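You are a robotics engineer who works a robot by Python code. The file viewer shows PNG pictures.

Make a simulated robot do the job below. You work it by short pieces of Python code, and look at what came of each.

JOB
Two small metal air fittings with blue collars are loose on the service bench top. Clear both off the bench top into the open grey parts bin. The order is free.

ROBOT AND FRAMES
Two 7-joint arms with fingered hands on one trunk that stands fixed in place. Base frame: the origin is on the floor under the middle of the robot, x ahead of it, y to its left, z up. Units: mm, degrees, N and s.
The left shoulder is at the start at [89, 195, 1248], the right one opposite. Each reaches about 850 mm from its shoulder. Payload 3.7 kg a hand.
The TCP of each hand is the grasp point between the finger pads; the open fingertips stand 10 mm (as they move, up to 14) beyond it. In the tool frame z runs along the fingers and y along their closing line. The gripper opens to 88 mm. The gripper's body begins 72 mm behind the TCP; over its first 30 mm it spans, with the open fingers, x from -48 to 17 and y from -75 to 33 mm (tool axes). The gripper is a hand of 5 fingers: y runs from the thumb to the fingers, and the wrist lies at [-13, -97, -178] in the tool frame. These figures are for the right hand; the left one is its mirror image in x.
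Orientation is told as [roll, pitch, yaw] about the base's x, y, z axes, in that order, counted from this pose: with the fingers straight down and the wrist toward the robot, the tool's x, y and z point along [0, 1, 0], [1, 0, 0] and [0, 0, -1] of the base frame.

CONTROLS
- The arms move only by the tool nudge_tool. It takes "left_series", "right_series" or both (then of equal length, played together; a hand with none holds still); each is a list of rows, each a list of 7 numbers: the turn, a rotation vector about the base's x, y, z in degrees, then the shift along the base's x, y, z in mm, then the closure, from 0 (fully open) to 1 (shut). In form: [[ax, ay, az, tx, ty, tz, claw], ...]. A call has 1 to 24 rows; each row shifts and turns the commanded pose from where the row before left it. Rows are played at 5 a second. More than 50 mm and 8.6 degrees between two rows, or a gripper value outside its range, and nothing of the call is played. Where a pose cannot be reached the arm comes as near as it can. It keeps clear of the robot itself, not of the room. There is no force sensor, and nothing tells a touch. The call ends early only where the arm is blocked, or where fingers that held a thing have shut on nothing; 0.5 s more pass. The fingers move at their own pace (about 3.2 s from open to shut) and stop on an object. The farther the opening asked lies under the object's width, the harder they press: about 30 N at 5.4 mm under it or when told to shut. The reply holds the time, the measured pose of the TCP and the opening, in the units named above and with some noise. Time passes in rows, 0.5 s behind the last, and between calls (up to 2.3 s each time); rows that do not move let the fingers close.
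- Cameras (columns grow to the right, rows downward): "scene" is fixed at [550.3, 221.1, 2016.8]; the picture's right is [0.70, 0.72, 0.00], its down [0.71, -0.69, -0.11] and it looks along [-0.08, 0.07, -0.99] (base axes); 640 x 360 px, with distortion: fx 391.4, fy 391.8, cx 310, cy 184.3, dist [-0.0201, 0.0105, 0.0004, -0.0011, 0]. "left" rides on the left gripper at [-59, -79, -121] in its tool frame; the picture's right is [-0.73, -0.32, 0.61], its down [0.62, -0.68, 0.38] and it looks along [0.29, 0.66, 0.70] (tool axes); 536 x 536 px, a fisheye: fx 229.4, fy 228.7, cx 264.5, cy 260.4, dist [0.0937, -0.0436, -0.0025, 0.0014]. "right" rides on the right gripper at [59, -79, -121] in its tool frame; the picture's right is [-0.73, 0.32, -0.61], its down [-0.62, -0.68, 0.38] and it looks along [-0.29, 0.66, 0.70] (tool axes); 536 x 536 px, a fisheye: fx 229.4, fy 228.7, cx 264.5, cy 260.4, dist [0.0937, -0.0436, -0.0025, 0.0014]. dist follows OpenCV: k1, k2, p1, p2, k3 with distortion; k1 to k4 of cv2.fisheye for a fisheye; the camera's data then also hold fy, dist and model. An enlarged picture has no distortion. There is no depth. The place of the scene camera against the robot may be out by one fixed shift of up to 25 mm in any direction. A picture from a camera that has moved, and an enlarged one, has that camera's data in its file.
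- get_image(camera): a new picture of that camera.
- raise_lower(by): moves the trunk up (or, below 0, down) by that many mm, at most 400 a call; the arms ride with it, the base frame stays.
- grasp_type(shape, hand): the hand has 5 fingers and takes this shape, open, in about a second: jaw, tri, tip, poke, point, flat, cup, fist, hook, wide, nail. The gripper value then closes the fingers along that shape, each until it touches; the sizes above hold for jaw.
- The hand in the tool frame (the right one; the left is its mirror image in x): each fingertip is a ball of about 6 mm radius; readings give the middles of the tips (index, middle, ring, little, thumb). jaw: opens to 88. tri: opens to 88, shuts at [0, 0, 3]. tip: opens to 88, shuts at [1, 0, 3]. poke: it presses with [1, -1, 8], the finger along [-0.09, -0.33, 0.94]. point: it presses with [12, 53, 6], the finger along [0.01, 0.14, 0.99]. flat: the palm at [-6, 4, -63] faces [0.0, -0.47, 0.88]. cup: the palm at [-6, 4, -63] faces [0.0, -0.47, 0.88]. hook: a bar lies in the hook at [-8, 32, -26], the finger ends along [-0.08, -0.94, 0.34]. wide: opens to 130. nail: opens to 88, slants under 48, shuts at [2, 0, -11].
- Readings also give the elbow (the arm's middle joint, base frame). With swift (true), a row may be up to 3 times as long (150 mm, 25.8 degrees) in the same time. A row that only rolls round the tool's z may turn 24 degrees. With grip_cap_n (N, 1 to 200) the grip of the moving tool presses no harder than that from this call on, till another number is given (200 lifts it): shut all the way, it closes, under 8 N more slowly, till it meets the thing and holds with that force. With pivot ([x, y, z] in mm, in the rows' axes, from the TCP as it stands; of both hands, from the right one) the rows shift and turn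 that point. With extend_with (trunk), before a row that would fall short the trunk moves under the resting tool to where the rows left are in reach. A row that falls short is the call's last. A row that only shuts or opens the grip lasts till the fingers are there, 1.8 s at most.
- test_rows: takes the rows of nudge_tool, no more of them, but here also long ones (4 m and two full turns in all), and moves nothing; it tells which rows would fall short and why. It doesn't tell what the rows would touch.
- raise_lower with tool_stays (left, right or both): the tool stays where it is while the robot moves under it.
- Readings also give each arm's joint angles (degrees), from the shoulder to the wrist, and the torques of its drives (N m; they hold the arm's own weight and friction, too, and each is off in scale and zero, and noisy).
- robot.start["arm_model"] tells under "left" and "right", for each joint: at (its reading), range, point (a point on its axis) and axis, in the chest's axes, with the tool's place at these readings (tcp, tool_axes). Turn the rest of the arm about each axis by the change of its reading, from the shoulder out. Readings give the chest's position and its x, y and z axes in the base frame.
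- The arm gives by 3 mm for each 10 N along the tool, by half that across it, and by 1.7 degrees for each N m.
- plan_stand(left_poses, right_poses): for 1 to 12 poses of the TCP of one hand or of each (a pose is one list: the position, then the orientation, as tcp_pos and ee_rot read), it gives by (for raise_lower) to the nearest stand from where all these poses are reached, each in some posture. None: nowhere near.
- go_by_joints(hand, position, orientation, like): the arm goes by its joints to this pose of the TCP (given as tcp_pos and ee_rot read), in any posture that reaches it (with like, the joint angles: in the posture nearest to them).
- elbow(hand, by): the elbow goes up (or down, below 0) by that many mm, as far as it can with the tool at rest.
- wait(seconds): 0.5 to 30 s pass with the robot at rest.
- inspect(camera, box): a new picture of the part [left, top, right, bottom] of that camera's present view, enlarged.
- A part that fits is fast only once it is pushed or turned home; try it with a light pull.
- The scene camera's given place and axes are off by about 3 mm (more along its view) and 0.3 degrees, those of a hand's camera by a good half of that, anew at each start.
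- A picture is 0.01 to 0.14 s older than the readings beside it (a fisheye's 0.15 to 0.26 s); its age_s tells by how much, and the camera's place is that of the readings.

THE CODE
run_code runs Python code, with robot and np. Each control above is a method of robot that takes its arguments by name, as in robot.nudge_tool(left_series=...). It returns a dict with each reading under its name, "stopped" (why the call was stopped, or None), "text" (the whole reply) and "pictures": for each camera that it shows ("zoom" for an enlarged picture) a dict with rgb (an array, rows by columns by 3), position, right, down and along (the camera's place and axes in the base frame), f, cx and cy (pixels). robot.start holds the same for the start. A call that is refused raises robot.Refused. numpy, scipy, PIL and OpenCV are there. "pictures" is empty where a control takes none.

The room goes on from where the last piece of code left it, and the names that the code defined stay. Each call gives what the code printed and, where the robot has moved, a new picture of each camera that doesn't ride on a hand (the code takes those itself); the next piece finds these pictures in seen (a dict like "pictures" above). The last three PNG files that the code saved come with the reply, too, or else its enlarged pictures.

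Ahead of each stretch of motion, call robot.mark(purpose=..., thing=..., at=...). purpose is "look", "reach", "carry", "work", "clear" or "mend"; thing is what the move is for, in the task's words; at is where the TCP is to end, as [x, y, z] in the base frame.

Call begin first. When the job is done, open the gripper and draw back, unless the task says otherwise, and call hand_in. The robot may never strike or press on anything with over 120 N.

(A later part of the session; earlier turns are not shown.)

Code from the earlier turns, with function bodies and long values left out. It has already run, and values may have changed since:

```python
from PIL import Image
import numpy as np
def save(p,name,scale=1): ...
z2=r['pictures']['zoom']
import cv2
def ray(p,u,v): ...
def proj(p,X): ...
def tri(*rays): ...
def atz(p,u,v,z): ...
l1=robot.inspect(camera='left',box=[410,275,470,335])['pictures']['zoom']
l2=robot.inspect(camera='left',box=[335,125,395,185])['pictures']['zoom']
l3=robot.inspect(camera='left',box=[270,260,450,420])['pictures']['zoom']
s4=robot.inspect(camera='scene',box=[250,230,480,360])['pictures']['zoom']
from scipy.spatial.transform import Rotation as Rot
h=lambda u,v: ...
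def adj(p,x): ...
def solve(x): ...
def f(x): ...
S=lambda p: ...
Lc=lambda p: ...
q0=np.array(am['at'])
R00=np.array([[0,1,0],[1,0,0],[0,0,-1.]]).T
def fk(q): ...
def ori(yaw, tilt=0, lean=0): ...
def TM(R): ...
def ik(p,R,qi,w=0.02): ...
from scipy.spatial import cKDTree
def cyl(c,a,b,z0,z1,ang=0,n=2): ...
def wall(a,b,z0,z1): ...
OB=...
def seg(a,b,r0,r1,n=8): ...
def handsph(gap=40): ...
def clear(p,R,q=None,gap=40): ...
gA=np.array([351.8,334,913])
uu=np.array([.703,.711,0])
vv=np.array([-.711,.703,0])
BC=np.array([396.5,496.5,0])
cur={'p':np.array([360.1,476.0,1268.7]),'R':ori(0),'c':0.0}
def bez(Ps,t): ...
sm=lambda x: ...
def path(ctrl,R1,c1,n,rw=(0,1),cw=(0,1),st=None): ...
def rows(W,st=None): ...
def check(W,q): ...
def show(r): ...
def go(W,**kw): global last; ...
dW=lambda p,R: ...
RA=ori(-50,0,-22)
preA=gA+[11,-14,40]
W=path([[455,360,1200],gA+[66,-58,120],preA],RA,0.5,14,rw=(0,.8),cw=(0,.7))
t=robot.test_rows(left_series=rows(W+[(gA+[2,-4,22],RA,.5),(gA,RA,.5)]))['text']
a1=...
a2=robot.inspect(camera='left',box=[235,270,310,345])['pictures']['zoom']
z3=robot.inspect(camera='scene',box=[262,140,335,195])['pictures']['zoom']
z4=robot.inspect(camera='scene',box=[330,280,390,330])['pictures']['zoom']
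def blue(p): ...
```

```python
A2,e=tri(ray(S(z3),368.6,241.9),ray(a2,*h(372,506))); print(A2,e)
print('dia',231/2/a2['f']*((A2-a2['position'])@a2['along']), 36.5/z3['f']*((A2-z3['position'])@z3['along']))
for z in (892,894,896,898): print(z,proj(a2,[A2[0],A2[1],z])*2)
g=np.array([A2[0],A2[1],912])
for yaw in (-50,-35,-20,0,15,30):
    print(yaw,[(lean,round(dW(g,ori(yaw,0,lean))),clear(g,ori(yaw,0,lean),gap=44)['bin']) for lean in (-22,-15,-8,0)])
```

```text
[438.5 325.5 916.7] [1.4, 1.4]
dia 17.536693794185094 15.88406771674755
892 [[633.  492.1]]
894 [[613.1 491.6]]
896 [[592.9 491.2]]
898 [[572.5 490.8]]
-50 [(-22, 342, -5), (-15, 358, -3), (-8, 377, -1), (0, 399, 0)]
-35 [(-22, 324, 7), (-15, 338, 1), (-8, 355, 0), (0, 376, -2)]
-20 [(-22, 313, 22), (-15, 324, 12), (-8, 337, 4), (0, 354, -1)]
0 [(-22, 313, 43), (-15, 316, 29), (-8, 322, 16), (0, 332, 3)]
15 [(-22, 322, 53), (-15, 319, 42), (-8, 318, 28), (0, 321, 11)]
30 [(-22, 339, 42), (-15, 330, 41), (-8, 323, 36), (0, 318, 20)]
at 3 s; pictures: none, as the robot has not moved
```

```python
gA=np.array([438.5,325.5,911]); RA=ori(5,0,-15)
preA=gA+[-1,-5,32]
W=path([[400,300,958]],RA,0.5,1)  # placeholder for shape only
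W=path([[405,298,960],preA],RA,0.5,10)
qA=check(W,np.array(last['left_joint angles'])); print([round(dW(p,R)) for p,R,c in W])
t=robot.test_rows(left_series=rows(W+[(gA,RA,.5)]))['text']; print(t)
if t.startswith('every row') and min(clear(p,R,gap=44)['bin'] for p,R,c in W)>=15:
    robot.mark(purpose='reach',thing='near air fitting',at=gA.tolist())
    go(W)
    L1=robot.get_image(camera='left')['pictures']['left']; save(L1,'L1.png',2)
    u=proj(L1,gA)[0]; print(u)
    a3=robot.inspect(camera='left',box=[int(u[0]-45),int(u[1]-45),int(u[0]+45),int(u[1]+45)])['pictures']['zoom']; save(a3,'a3.png',2)
```

```text
[364.5 319.1 953.3] 2 1.3 0.0 {'bin': 20, 'sponge': 118, 'shelf': 272}
[369.7 316.7 954. ] 6 4.0 0.0 {'bin': 21, 'sponge': 115, 'shelf': 268}
[378.6 313.2 954.8] 10 6.6 0.0 {'bin': 24, 'sponge': 106, 'shelf': 262}
[389.8 310.3 955. ] 12 7.9 0.0 {'bin': 29, 'sponge': 95, 'shelf': 252}
[401.2 309.1 954.2] 12 7.9 0.0 {'bin': 33, 'sponge': 85, 'shelf': 244}
[412.5 310.  952.2] 12 7.9 0.0 {'bin': 37, 'sponge': 76, 'shelf': 240}
[423.2 312.9 949.1] 12 7.9 0.0 {'bin': 42, 'sponge': 69, 'beaker': 232}
[431.5 316.7 945.9] 10 6.6 0.0 {'bin': 45, 'sponge': 67, 'shelf': 221}
[436.  319.5 943.8] 6 4.0 0.0 {'bin': 47, 'sponge': 67, 'shelf': 213}
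[437.5 320.5 943. ] 2 1.3 0.0 {'bin': 48, 'sponge': 67, 'shelf': 211}
[267, 264, 261, 260, 263, 270, 280, 290, 297, 299]
every row is in reach
left fingertips at the last pose, as now bent (base frame): [[467.0, 324.0, 907.0], [466.0, 338.0, 911.0], [465.0, 350.0, 917.0], [466.0, 359.0, 931.0], [411.0, 324.0, 910.0]]
None {'clock': 5.7, 'left_tcp_pos': [437.1, 319.4, 945.1], 'left_ee_rot': [15.1, 0.1, 5.1], 'left_finger_gap': 43.6, 'left_fingertips': [[-5.0, 27.7, 2.9], [8.9, 27.9, 2.4], [23.5, 27.7, -0.3], [35.4, 29.7, -11.2], [0.1, -28.3, 2.2]], 'left_joint angles': [2.5, 33.7, 1.8, 135.5, 11.7, -94.8, 16.6], 'left_joint torques': [6.6, 5.45, 4.09, 4.19, -0.24, 0.39, 0.08], 'left_elbow': [95.3, 382.1, 971.4], 'chest position': [69.2, -0.3, 1251.2], 'right_tcp_pos': [532.3, -193.5, 922.5]}
[300.7 310. ]
at 6 s; pictures: scene, L1.png, a3.png
```

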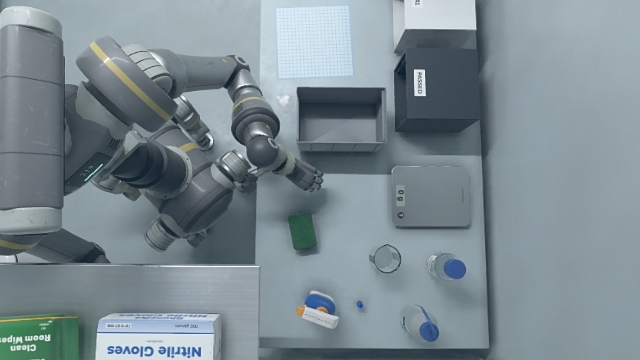

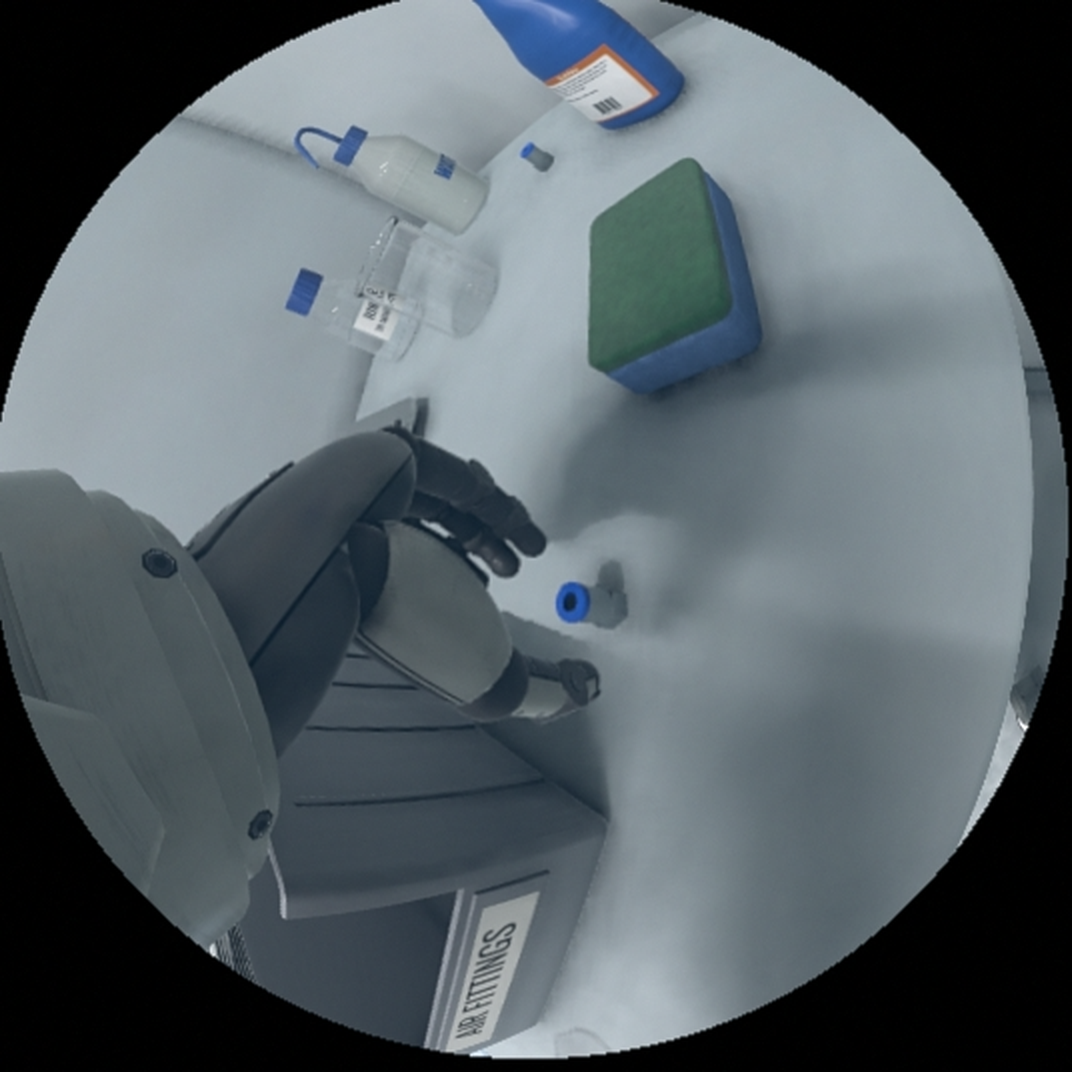

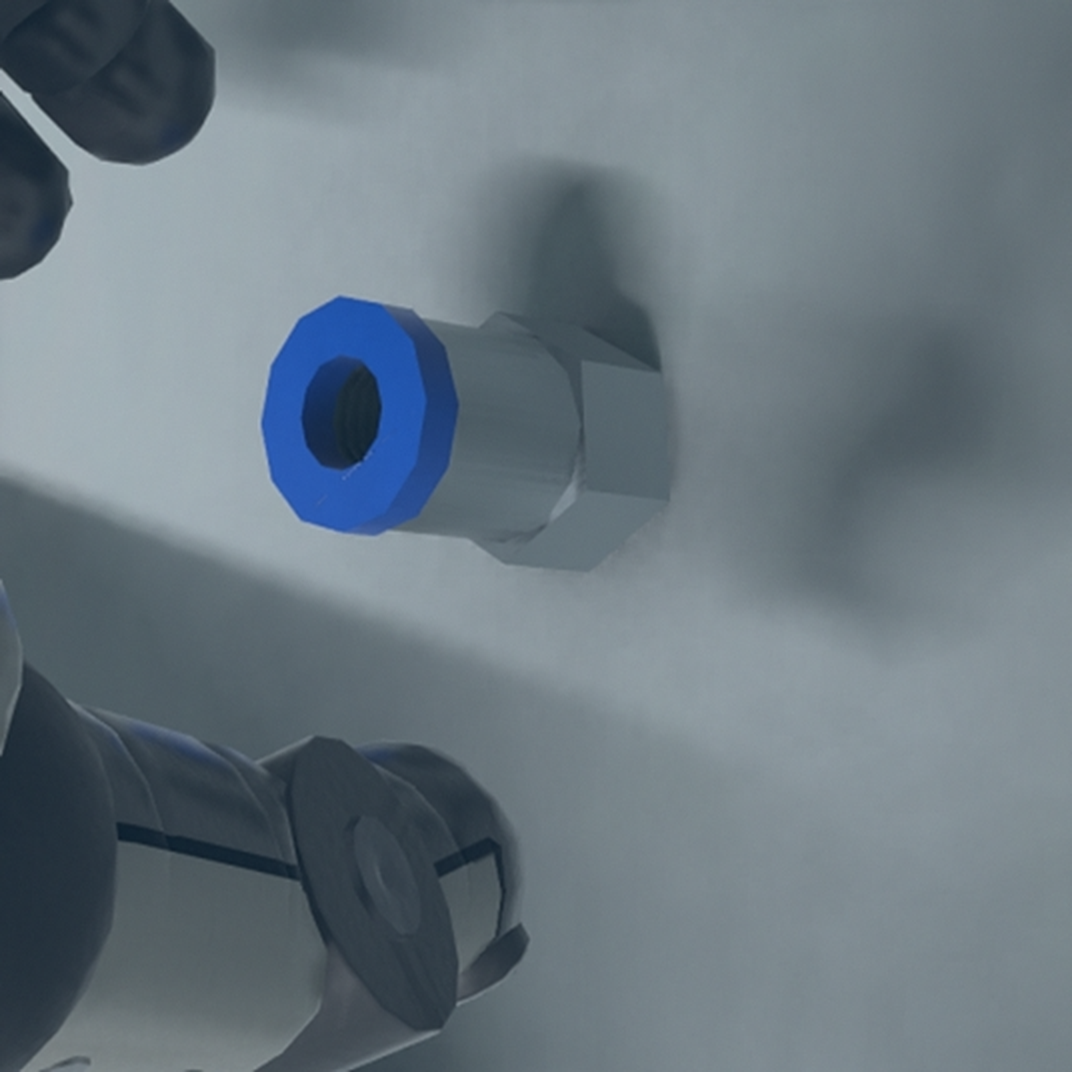

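```python
print(tri(ray(a3,*h(342,412)),ray(a2,*h(372,506))))
A3,e=tri(ray(a3,*h(342,412)),ray(a2,*h(372,506)),ray(S(z3),368.6,241.9)); print(A3,e)
print('hex bottom',tri(ray(a3,*h(661,371)),ray(a2,*h(720,450))),tri(ray(a3,*h(669,499)),ray(a2,*h(719,578))))
b1=robot.inspect(camera='left',box=[245,55,295,105])['pictures']['zoom']; save(b1,'b1.png'); print(blue(b1))
def overlay(p,T,name,hh=28,r=8.5):
    im=cv2.resize(np.ascontiguousarray(p['rgb']),None,fx=2,fy=2,interpolation=cv2.INTER_CUBIC); t=np.linspace(0,2*np.pi,40)
    for z,rr in ((0,r),(-hh,r*1.13)):
        u=(proj(p,T+np.c_[rr*np.cos(t),rr*np.sin(t),0*t+z])+.5)*2-.5; cv2.polylines(im,[u.round().astype(np.int32)],True,(255,0,0),1)
    M=Rot.from_euler('xyz',last['left_ee_rot'],degrees=True).as_matrix()@R00
    for ft in last['left_fingertips']:
        X=M@ft+last['left_tcp_pos']; u=proj(p,X)[0]*2; cv2.circle(im,(int(u[0]),int(u[1])),int(12*p['f']/((X-p['position'])@p['along'])),(0,255,0),1)
    Image.fromarray(im).save(name)
overlay(a3,A3,'ov.png')
```

```text
(array([448.5, 329.5, 914.5]), [4.1, 4.1])
[441.2 325.7 920.3] [6.1, 4.6, 3.1]
hex bottom (array([454. , 325.6, 876.7]), [5.6, 5.6]) (array([447.6, 333.8, 877.3]), [1.6, 1.6])
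[([530.8, 76.5], [522, 57, 14, 36, 283]), ([217.8, 245.3], [193, 202, 51, 86, 2486])]
at 6 s; pictures: b1.png, ov.png
```

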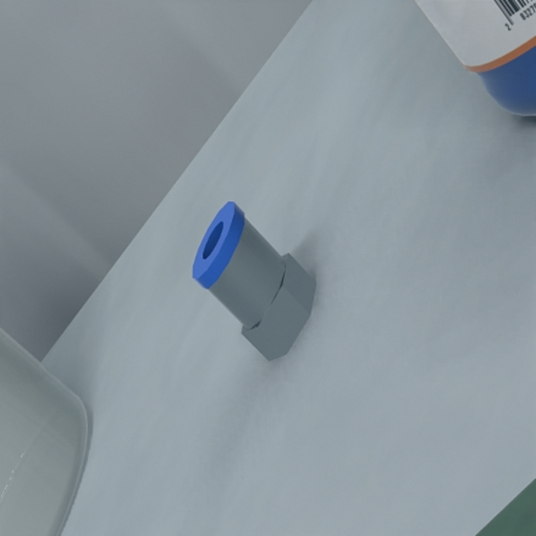

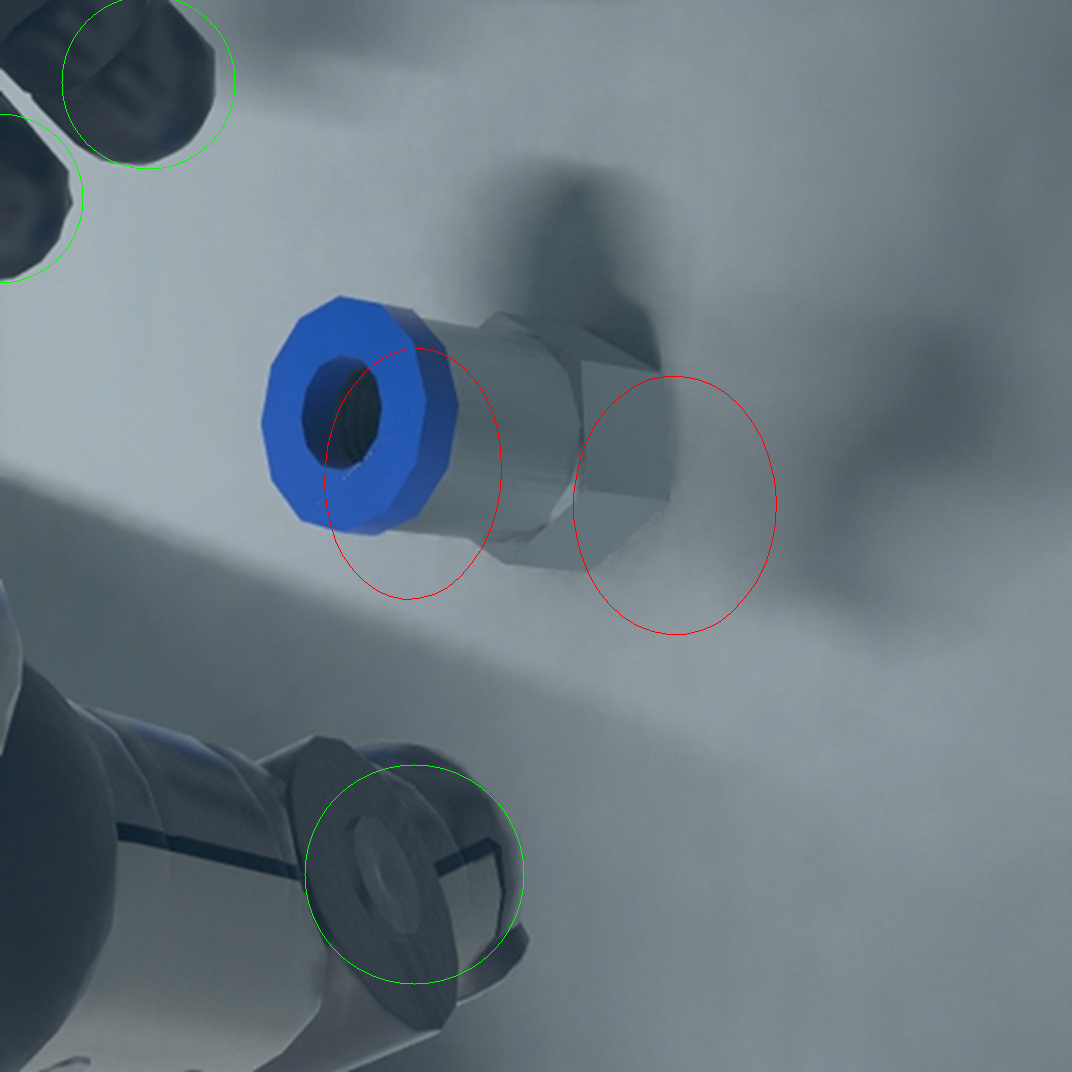

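```python
print('B',tri(ray(b1,213,240),ray(S(z2),322,181)),tri(ray(b1,213,240),ray(l2,232,281)),tri(ray(b1,213,240),ray(S(z2),322,181),ray(l2,232,281)))
def fitc(p,pts,z):
    X=np.array([atz(p,*u,z) for u in pts])[:,:2]; s=np.linalg.lstsq(np.c_[2*X,np.ones(len(X))],(X**2).sum(1),rcond=None)[0]; return s[:2],round(2*np.sqrt(s[2]+s[:2]@s[:2]),2)
p3=[h(*u) for u in [(341,296),(300,319),(271,366),(262,426),(272,481),(302,521),(345,531),(415,459),(426,399),(415,343)]]
p2=[h(*u) for u in [(374,390),(343,407),(319,450),(311,508),(317,565),(339,606),(369,622),(434,504),(427,447)]]
for z in (914,917,920,923): print(z,fitc(a3,p3,z),fitc(a2,p2,z),fitc(l1,[(194,234),(218,214),(247,222),(260,243),(236,263),(206,255)],z))
z5=robot.inspect(camera='scene',box=[275,150,340,200])['pictures']['zoom']; save(z5,'z5.png',2)
a4=robot.inspect(camera='left',box=[255,265,345,355])['pictures']['zoom']; print(blue(a3),blue(a4),a3['position'],a4['position'])
```

```text
B (array([793.5, 186.6, 925.3]), [3.7, 3.7]) (array([781.9, 190.4, 929.1]), [1.1, 1.1]) (array([792.2, 186.3, 924. ]), [4.4, 3.7, 2.8])
914 (array([452.6, 334.7]), np.float64(17.63)) (array([443.1, 327.1]), np.float64(17.74)) (array([352.2, 335. ]), np.float64(16.2))
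917 (array([450.7, 332.2]), np.float64(17.23)) (array([438.4, 326.9]), np.float64(17.34)) (array([351.7, 335.5]), np.float64(16.09))
920 (array([448.7, 329.8]), np.float64(16.84)) (array([433.7, 326.7]), np.float64(16.93)) (array([351.3, 336.1]), np.float64(15.99))
923 (array([446.8, 327.3]), np.float64(16.44)) (array([429. , 326.5]), np.float64(16.53)) (array([350.8, 336.6]), np.float64(15.89))
[([178.4, 209.4], [130, 148, 98, 119, 7373])] [([177.9, 204.0], [131, 142, 97, 119, 7045])] [ 366.8  224.7 1047. ] [ 366.8  224.7 1047. ]
at 6 s; pictures: z5.png
```

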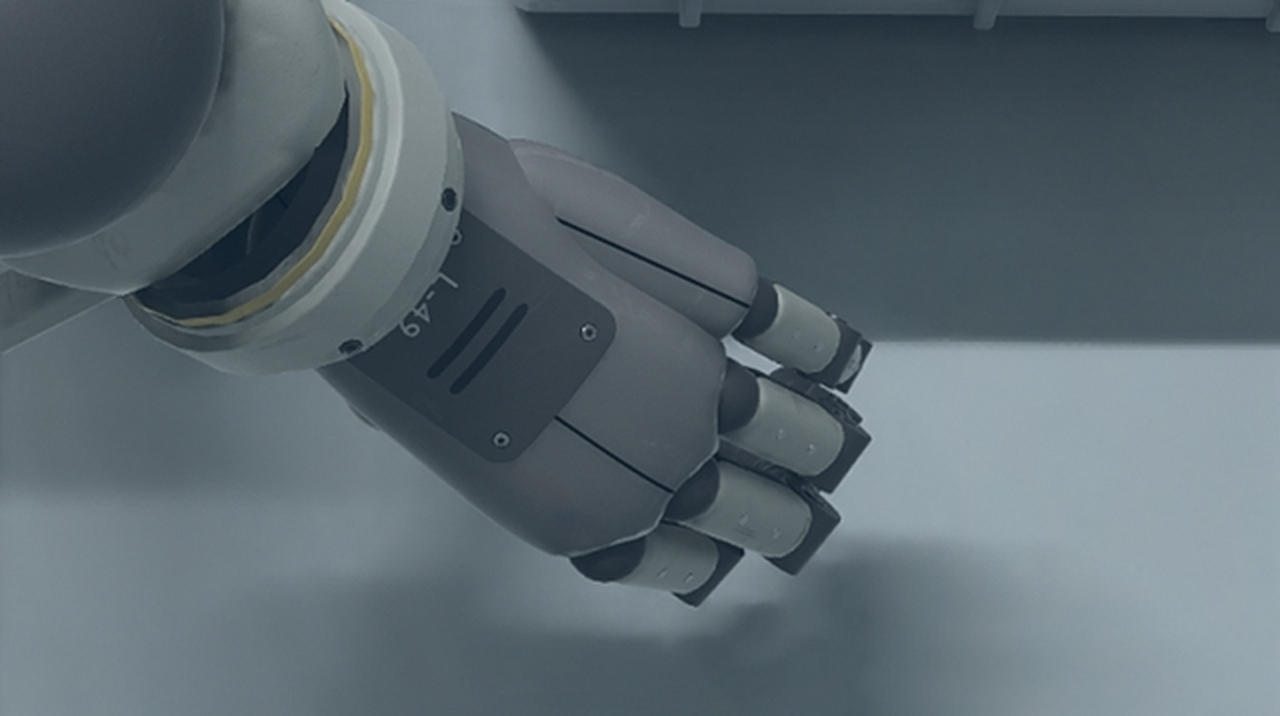

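```python
print('a1 vs a2',atz(a1,*h(121,311),900),atz(a2,*h(720,450),900))
print('a3 vs a4',atz(a3,178.4,209.4,926),atz(a4,177.9,204,926))
c1=robot.inspect(camera='left',box=[130,45,260,175])['pictures']['zoom']; save(c1,'c1.png',2)
c2=robot.inspect(camera='left',box=[120,350,320,490])['pictures']['zoom']; save(c2,'c2.png',2)
for z in (924,926,928):
    c,d=fitc(a3,p3,z)
    hx=[h(661,371),h(669,499),h(588,571)]
    best=min((np.linalg.norm(fitc(a3,hx,zb)[0]-c),zb,fitc(a3,hx,zb)[1]) for zb in np.arange(885,910,.25)); print(z,c,d,best)
```

```text
a1 vs a2 [417.7 321.5 900. ] [417.7 321.5 900. ]
a3 vs a4 [443.6 323.7 926. ] [443.5 323.8 926. ]
924 [446.1 326.5] 16.3 (np.float64(0.11118978872315763), np.float64(898.75), np.float64(18.49))
926 [444.9 324.8] 16.04 (np.float64(0.04182744737196348), np.float64(901.25), np.float64(18.18))
928 [443.6 323.1] 15.77 (np.float64(0.06179414998202915), np.float64(903.75), np.float64(17.87))
at 6 s; pictures: c1.png, c2.png
```

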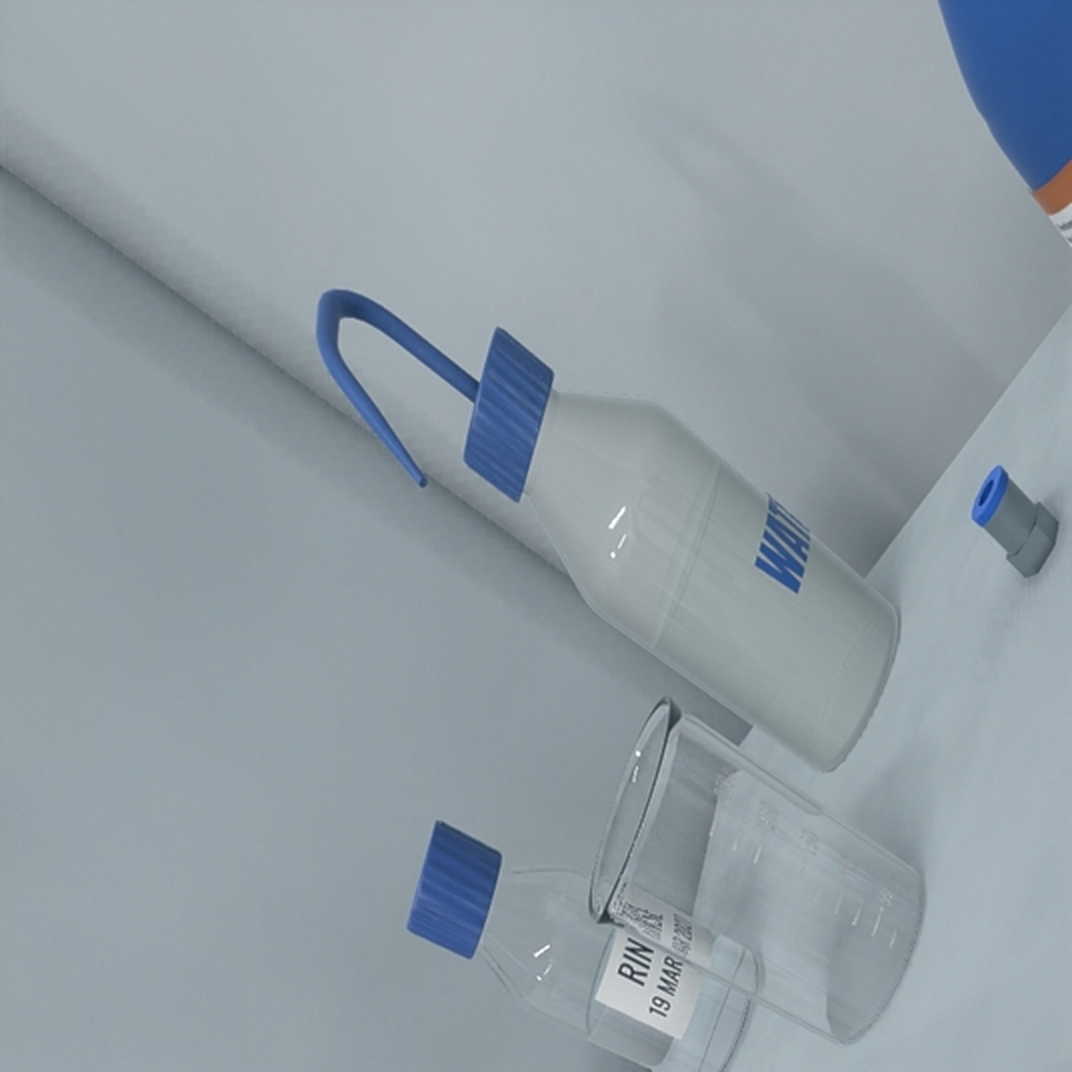

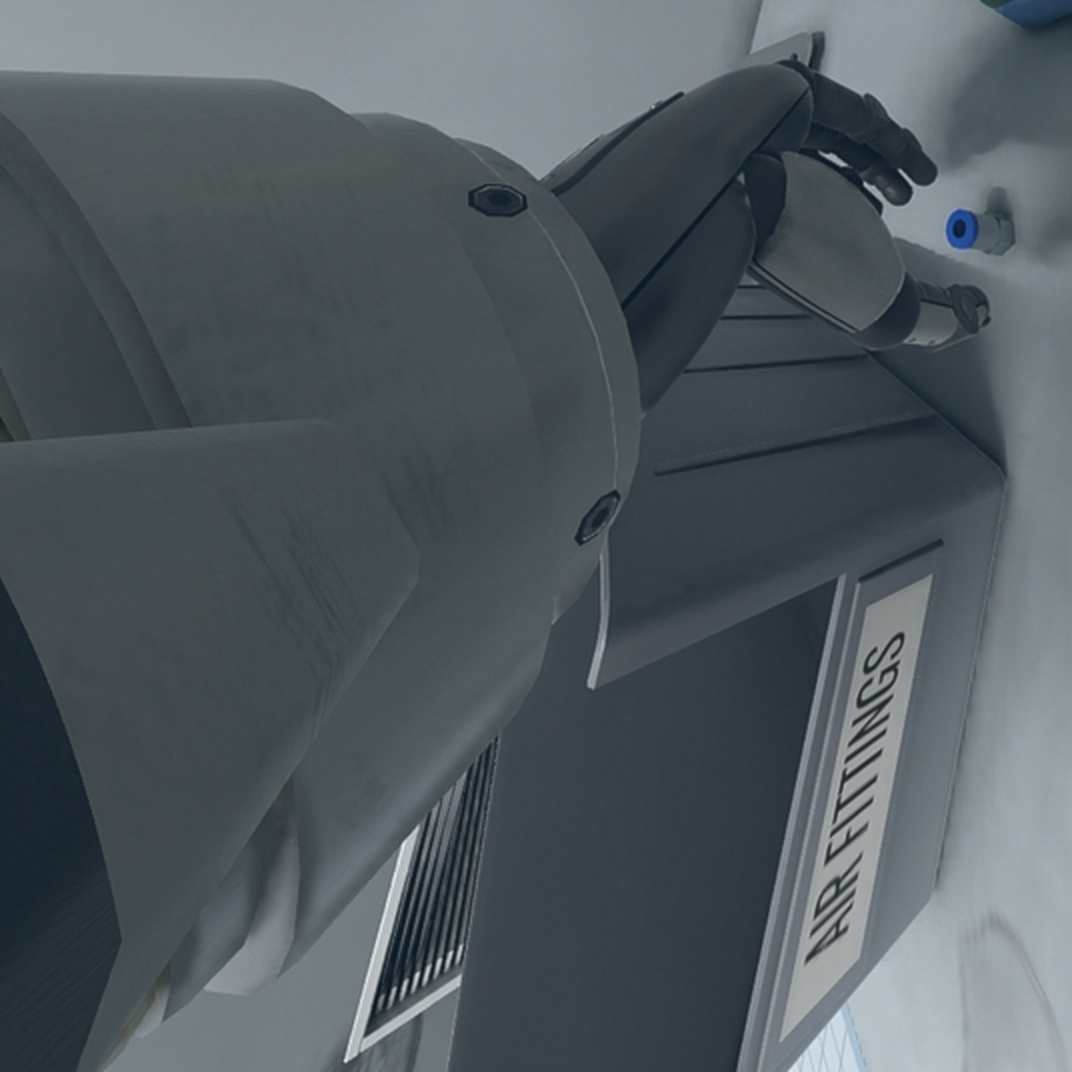

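```python
print('wash tip',tri(ray(c1,*h(423,485)),ray(S(s4),*h(948,420))))
FA=atz(a3,*h(342+14,412+6),925.5); print(FA)
gA=np.array([FA[0],FA[1],916])-TM(RA)@[1.5,0,2.5]
off=np.array(last['left_tcp_pos'])-cur['p']; print(gA,off)
W=path([gA-off+[0,0,14],gA-off],RA,0.5,4)
robot.mark(purpose='reach',thing='near air fitting',at=gA.tolist())
go(W)
a5=robot.inspect(camera='left',box=[230,255,330,365])['pictures']['zoom']; overlay(a5,FA,'ov.png',25,8)
```

```text
wash tip (array([ 863.1,  293.3, 1070.7]), [3.7, 3.7])
[444.  324.1 925.5]
[444.2 322.1 918. ] [-0.4 -1.1  2.1]
None {'clock': 6.8, 'left_tcp_pos': [444.5, 323.1, 917.8], 'left_ee_rot': [15.2, 0.0, 5.0], 'left_finger_gap': 43.6, 'left_fingertips': [[-5.0, 27.7, 2.9], [8.9, 27.9, 2.4], [23.5, 27.7, -0.3], [35.4, 29.7, -11.2], [0.1, -28.3, 2.2]], 'left_joint angles': [0.7, 32.9, 0.8, 131.6, 9.7, -89.2, 16.4], 'left_joint torques': [6.06, 5.45, 4.06, 4.38, -0.25, 0.49, 0.15], 'left_elbow': [84.9, 372.4, 967.2], 'chest position': [69.2, -0.2, 1251.2], 'right_tcp_pos': [532.3, -193.4, 922.5]}
at 7 s; pictures: scene, ov.png
```

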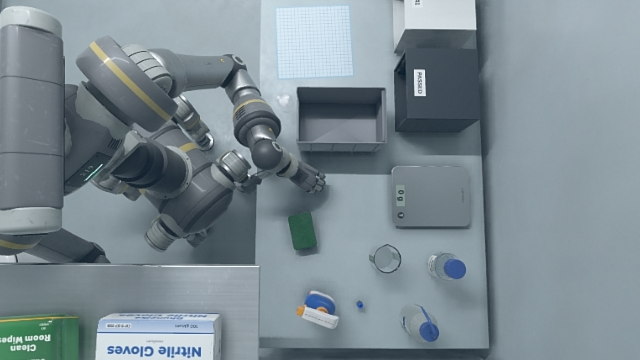

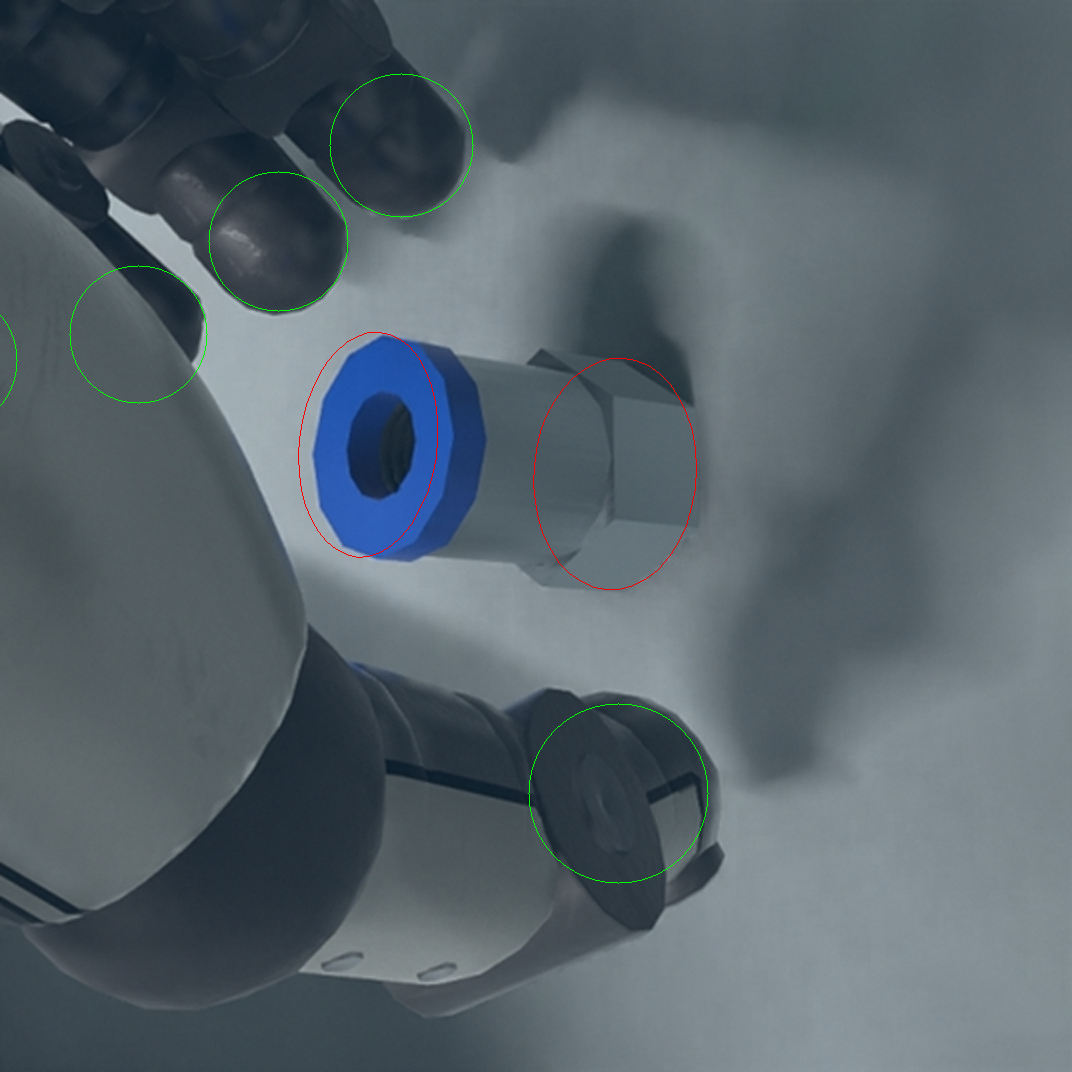

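```python
print(tri(ray(a3,*h(342,412)),ray(a5,*h(381,446))), atz(a5,*h(381,446),925.5))
go([(cur['p'],RA,1.0)],grip_cap_n=12)
a6=robot.inspect(camera='left',box=[230,255,330,365])['pictures']['zoom']; overlay(a6,FA,'ov.png',25,8)
```

```text
(array([454.2, 337.4, 910.8]), [0.4, 0.4]) [442.8 322.7 925.5]
None {'clock': 9.0, 'left_tcp_pos': [444.2, 323.3, 916.6], 'left_ee_rot': [15.2, 0.0, 5.0], 'left_finger_gap': 4.4, 'left_fingertips': [[-5.3, 7.7, 4.0], [8.8, 6.6, 3.0], [23.1, 0.9, 0.0], [34.9, 2.0, -9.6], [0.9, -12.1, 1.9]], 'left_joint angles': [0.7, 32.9, 0.8, 131.7, 9.8, -89.3, 16.4], 'left_joint torques': [6.45, 5.66, 3.89, 4.05, -0.13, 0.32, 0.09], 'left_elbow': [85.3, 376.0, 965.9], 'chest position': [69.0, -0.4, 1251.2], 'right_tcp_pos': [532.2, -193.6, 922.5]}
at 9 s; pictures: scene, ov.png
```

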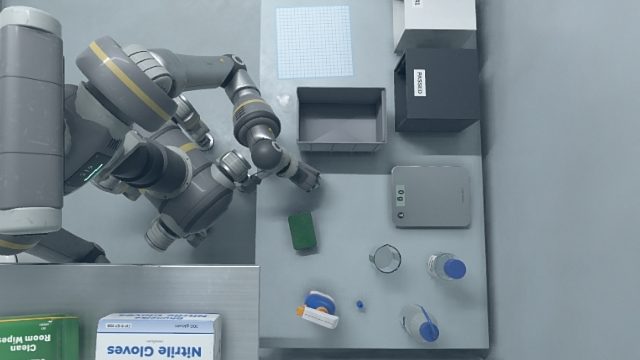

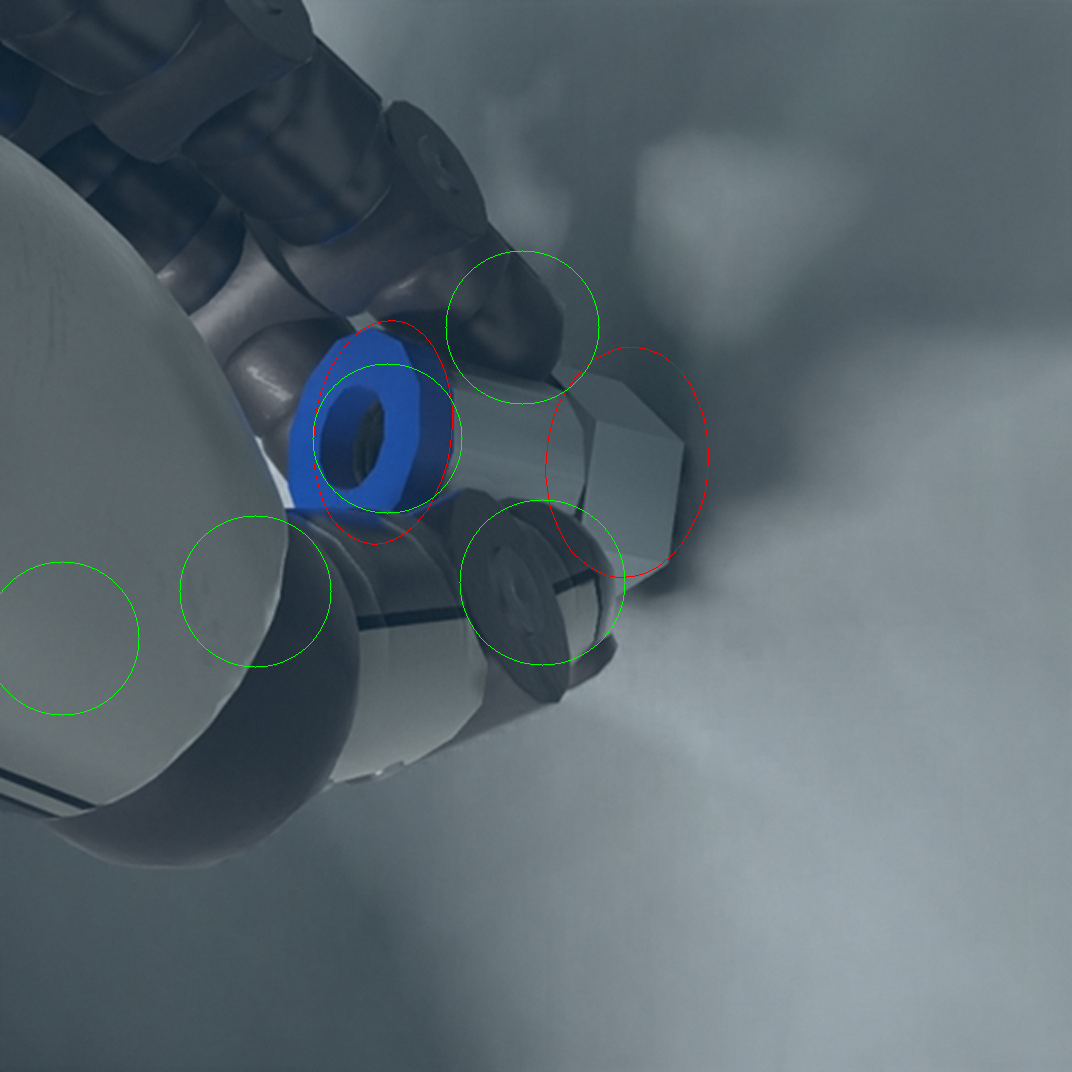

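```python
OB['bin']=np.vstack([wall((366,362),(530,528),900,1026),wall((528,524),(424,627),900,1026),wall((426,631),(263,465),900,1026),wall((263,465),(366,362),900,972),wall((263,465),(272,456),900,1026),wall((357,371),(366,362),900,1026)])
for k in ('spray','beaker','wash','sponge'): OB[k]=OB[k]+[0,0,5]
KD={k:cKDTree(v) for k,v in OB.items()}
def bestrel(R,us):
    return max((min(clear(BC+u*uu+v*vv+[0,0,z],R,gap=36)['bin'] for z in (922,950,980,1010)),u,v) for u in us for v in range(-20,21,5))
for yaw,lean in ((5,-15),(10,-15),(10,-10),(10,-5)): print(yaw,lean,[bestrel(ori(yaw,0,lean),[u]) for u in (-35,-25,-15,0,15,30)])
RR=ori(10,0,-15); c_,u_,v_=bestrel(RR,[-25]); relA=BC+u_*uu+v_*vv+[0,0,921]
p=cur['p']; overA=relA+[0,0,120]
W=path([p+[0,-5,120],p+[0,0,215],relA+[0,0,205],overA],RR,1.0,14,rw=(.2,.9))
qA=check(W,np.array(last['left_joint angles'])); print([round(dW(p,R)) for p,R,c in W])
print('fitting clearance',[int(KD['bin'].query(p-[0,0,10])[0]-12) for p,R,c in W])
t=robot.test_rows(left_series=rows(W+[(relA,RR,1)]))['text']; print(t)
```

```text
5 -15 [(21, -35, -5), (21, -25, 0), (24, -15, 0), (22, 0, 0), (21, 15, 5), (24, 30, 0)]
10 -15 [(21, -35, 0), (24, -25, 0), (22, -15, 5), (20, 0, 10), (19, 15, 10), (22, 30, 10)]
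10 -10 [(21, -35, -5), (24, -25, -5), (23, -15, 0), (19, 0, 0), (20, 15, 0), (23, 30, 0)]
10 -5 [(21, -35, -10), (23, -25, -10), (23, -15, -10), (21, 0, -10), (23, 15, -10), (21, 30, -10)]
[444.6 323.  921. ] 5 0.0 0.0 {'bin': 40, 'sponge': 60, 'shelf': 218}
[444.6 322.5 936.4] 15 0.0 0.0 {'bin': 46, 'sponge': 66, 'shelf': 211}
[444.4 322.3 962.1] 26 0.0 0.0 {'bin': 57, 'sponge': 77, 'shelf': 198}
[443.4 324.  992.7] 31 0.2 0.0 {'bin': 55, 'sponge': 94, 'shelf': 188}
[ 441.2  329.1 1023. ] 31 0.6 0.0 {'bin': 49, 'sponge': 118, 'shelf': 184}
[ 436.9  339.5 1051.5] 31 0.6 0.0 {'bin': 49, 'sponge': 146, 'shelf': 189}
[ 429.7  356.8 1075.8] 31 0.6 0.0 {'bin': 51, 'sponge': 176, 'shelf': 205}
[ 419.9  380.6 1092.3] 31 0.6 0.0 {'bin': 58, 'sponge': 205, 'black': 219}
[ 408.5  408.2 1099.1] 31 0.6 0.0 {'bin': 62, 'black': 207, 'sponge': 231}
[ 396.8  436.2 1095.6] 31 0.6 0.0 {'bin': 60, 'black': 195, 'sponge': 252}
[ 386.3  461.2 1081.4] 31 0.6 0.0 {'bin': 59, 'black': 181, 'sponge': 266}
[ 380.4  475.1 1061. ] 25 0.3 0.0 {'bin': 57, 'black': 171, 'sponge': 269}
[ 379.   478.5 1046.1] 15 0.0 0.0 {'bin': 50, 'black': 167, 'sponge': 266}
[ 378.9  478.7 1041. ] 5 0.0 0.0 {'bin': 48, 'black': 166, 'sponge': 264}
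[316, 308, 298, 287, 280, 276, 275, 278, 284, 292, 301, 307, 310, 310]
fitting clearance [71, 71, 71, 69, 64, 55, 51, 49, 51, 54, 59, 61, 61, 61]
every row is in reach
left fingertips at the last pose, as now bent (base frame): [[388.0, 476.0, 916.0], [385.0, 491.0, 921.0], [377.0, 501.0, 927.0], [376.0, 510.0, 940.0], [367.0, 479.0, 920.0]]
at 9 s; pictures: scene
```

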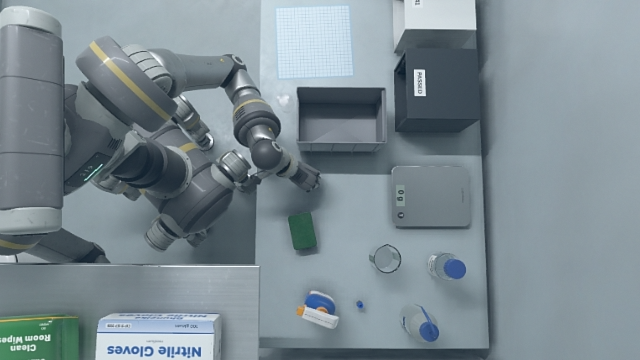

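```python
robot.mark(purpose='carry',thing='near air fitting into the grey parts bin',at=relA.tolist())
go(W)
L2=robot.get_image(camera='left')['pictures']['left']; save(L2,'L2.png',2)
W=path([relA],RR,1.0,7); qA=check(W,np.array(last['left_joint angles'])); print(fk(qA)[2][3])
```

```text
None {'clock': 12.3, 'left_tcp_pos': [378.8, 480.0, 1041.9], 'left_ee_rot': [15.1, 0.2, 9.8], 'left_finger_gap': 3.6, 'left_fingertips': [[-4.8, 9.0, 4.0], [10.7, 6.3, 3.0], [23.1, 0.9, 0.0], [34.9, 2.0, -9.6], [-0.2, -11.0, 2.5]], 'left_joint angles': [-13.2, 47.6, 43.3, 133.0, 42.6, -94.0, 7.7], 'left_joint torques': [3.79, 9.9, 5.43, 2.36, -0.14, 0.4, 0.17], 'left_elbow': [35.1, 453.1, 1045.0], 'chest position': [69.4, -0.3, 1250.9], 'right_tcp_pos': [532.3, -193.5, 922.6]}
[ 378.9  478.7 1036. ] 5 0.0 0.0 {'bin': 46, 'black': 165, 'sponge': 262}
[ 378.9  478.7 1021. ] 15 0.0 0.0 {'bin': 42, 'black': 165, 'sponge': 255}
[378.9 478.7 996. ] 25 0.0 0.0 {'bin': 35, 'black': 165, 'sponge': 245}
[378.9 478.7 966. ] 30 0.0 0.0 {'bin': 27, 'black': 165, 'sponge': 236}
[378.9 478.7 941. ] 25 0.0 0.0 {'bin': 27, 'black': 165, 'sponge': 228}
[378.9 478.7 926. ] 15 0.0 0.0 {'bin': 25, 'black': 165, 'sponge': 224}
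[378.9 478.7 921. ] 5 0.0 0.0 {'bin': 24, 'black': 165, 'sponge': 223}
[  -5.   405.4 1006.5]
at 12 s; pictures: scene, L2.png
```

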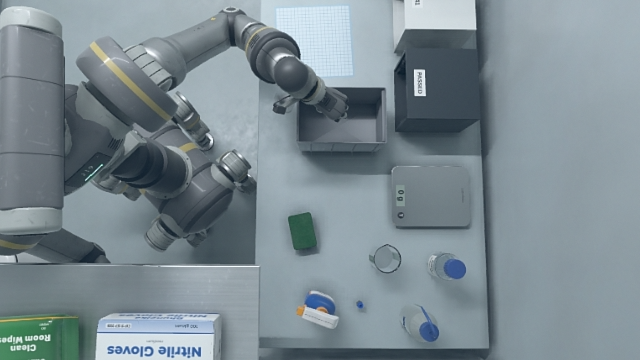

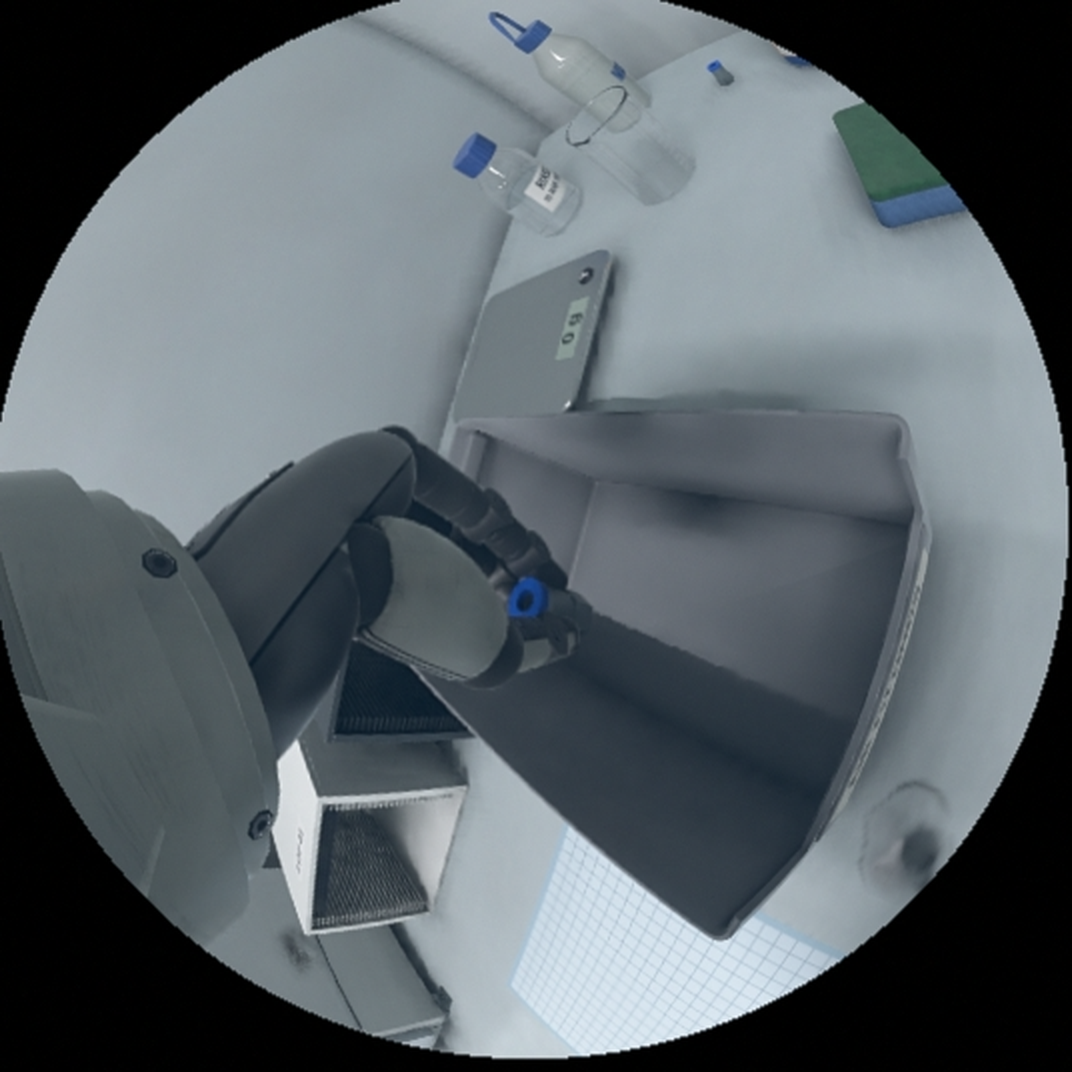

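```python
Fl,e=tri(ray(L2,*h(595,482)),ray(l3,*h(211,218))); print('floor',Fl,e)
print('rim',tri(ray(L2,*h(724,939)),ray(l3,*h(648,696))),tri(ray(L2,*h(904,415)),ray(l3,*h(688,212))))
b2=robot.inspect(camera='left',box=[340,20,380,60])['pictures']['zoom']; print(blue(b2)); save(b2,'b2.png')
if 895<Fl[2]<910:
    go(W)
    L3=robot.get_image(camera='left')['pictures']['left']; save(L3,'L3.png',2)
    a7=robot.inspect(camera='left',box=[230,255,330,365])['pictures']['zoom']; save(a7,'a7.png')
```

```text
floor [519.4 527.  908.5] [0.4, 0.4]
rim (array([ 262.2,  466.4, 1024.2]), [0.5, 0.5]) (array([ 362.7,  364.3, 1033.1]), [1.1, 1.1])
[([234.8, 248.2], [210, 213, 50, 71, 1759])]
None {'clock': 14.0, 'left_tcp_pos': [378.2, 479.1, 922.0], 'left_ee_rot': [15.1, 0.2, 9.8], 'left_finger_gap': 2.6, 'left_fingertips': [[-4.8, 9.0, 4.0], [9.4, 5.1, 2.5], [23.1, 0.9, 0.0], [34.9, 2.0, -9.6], [-2.3, -11.5, 2.9]], 'left_joint angles': [-19.2, 36.6, 33.1, 126.2, 29.3, -76.0, 3.5], 'left_joint torques': [2.09, 8.12, 5.55, 4.03, 0.03, 0.34, 0.14], 'left_elbow': [-1.0, 408.8, 1007.1], 'chest position': [69.3, -0.3, 1250.9], 'right_tcp_pos': [532.2, -193.5, 922.7]}
at 14 s; pictures: scene, b2.png, L3.png, a7.png
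```

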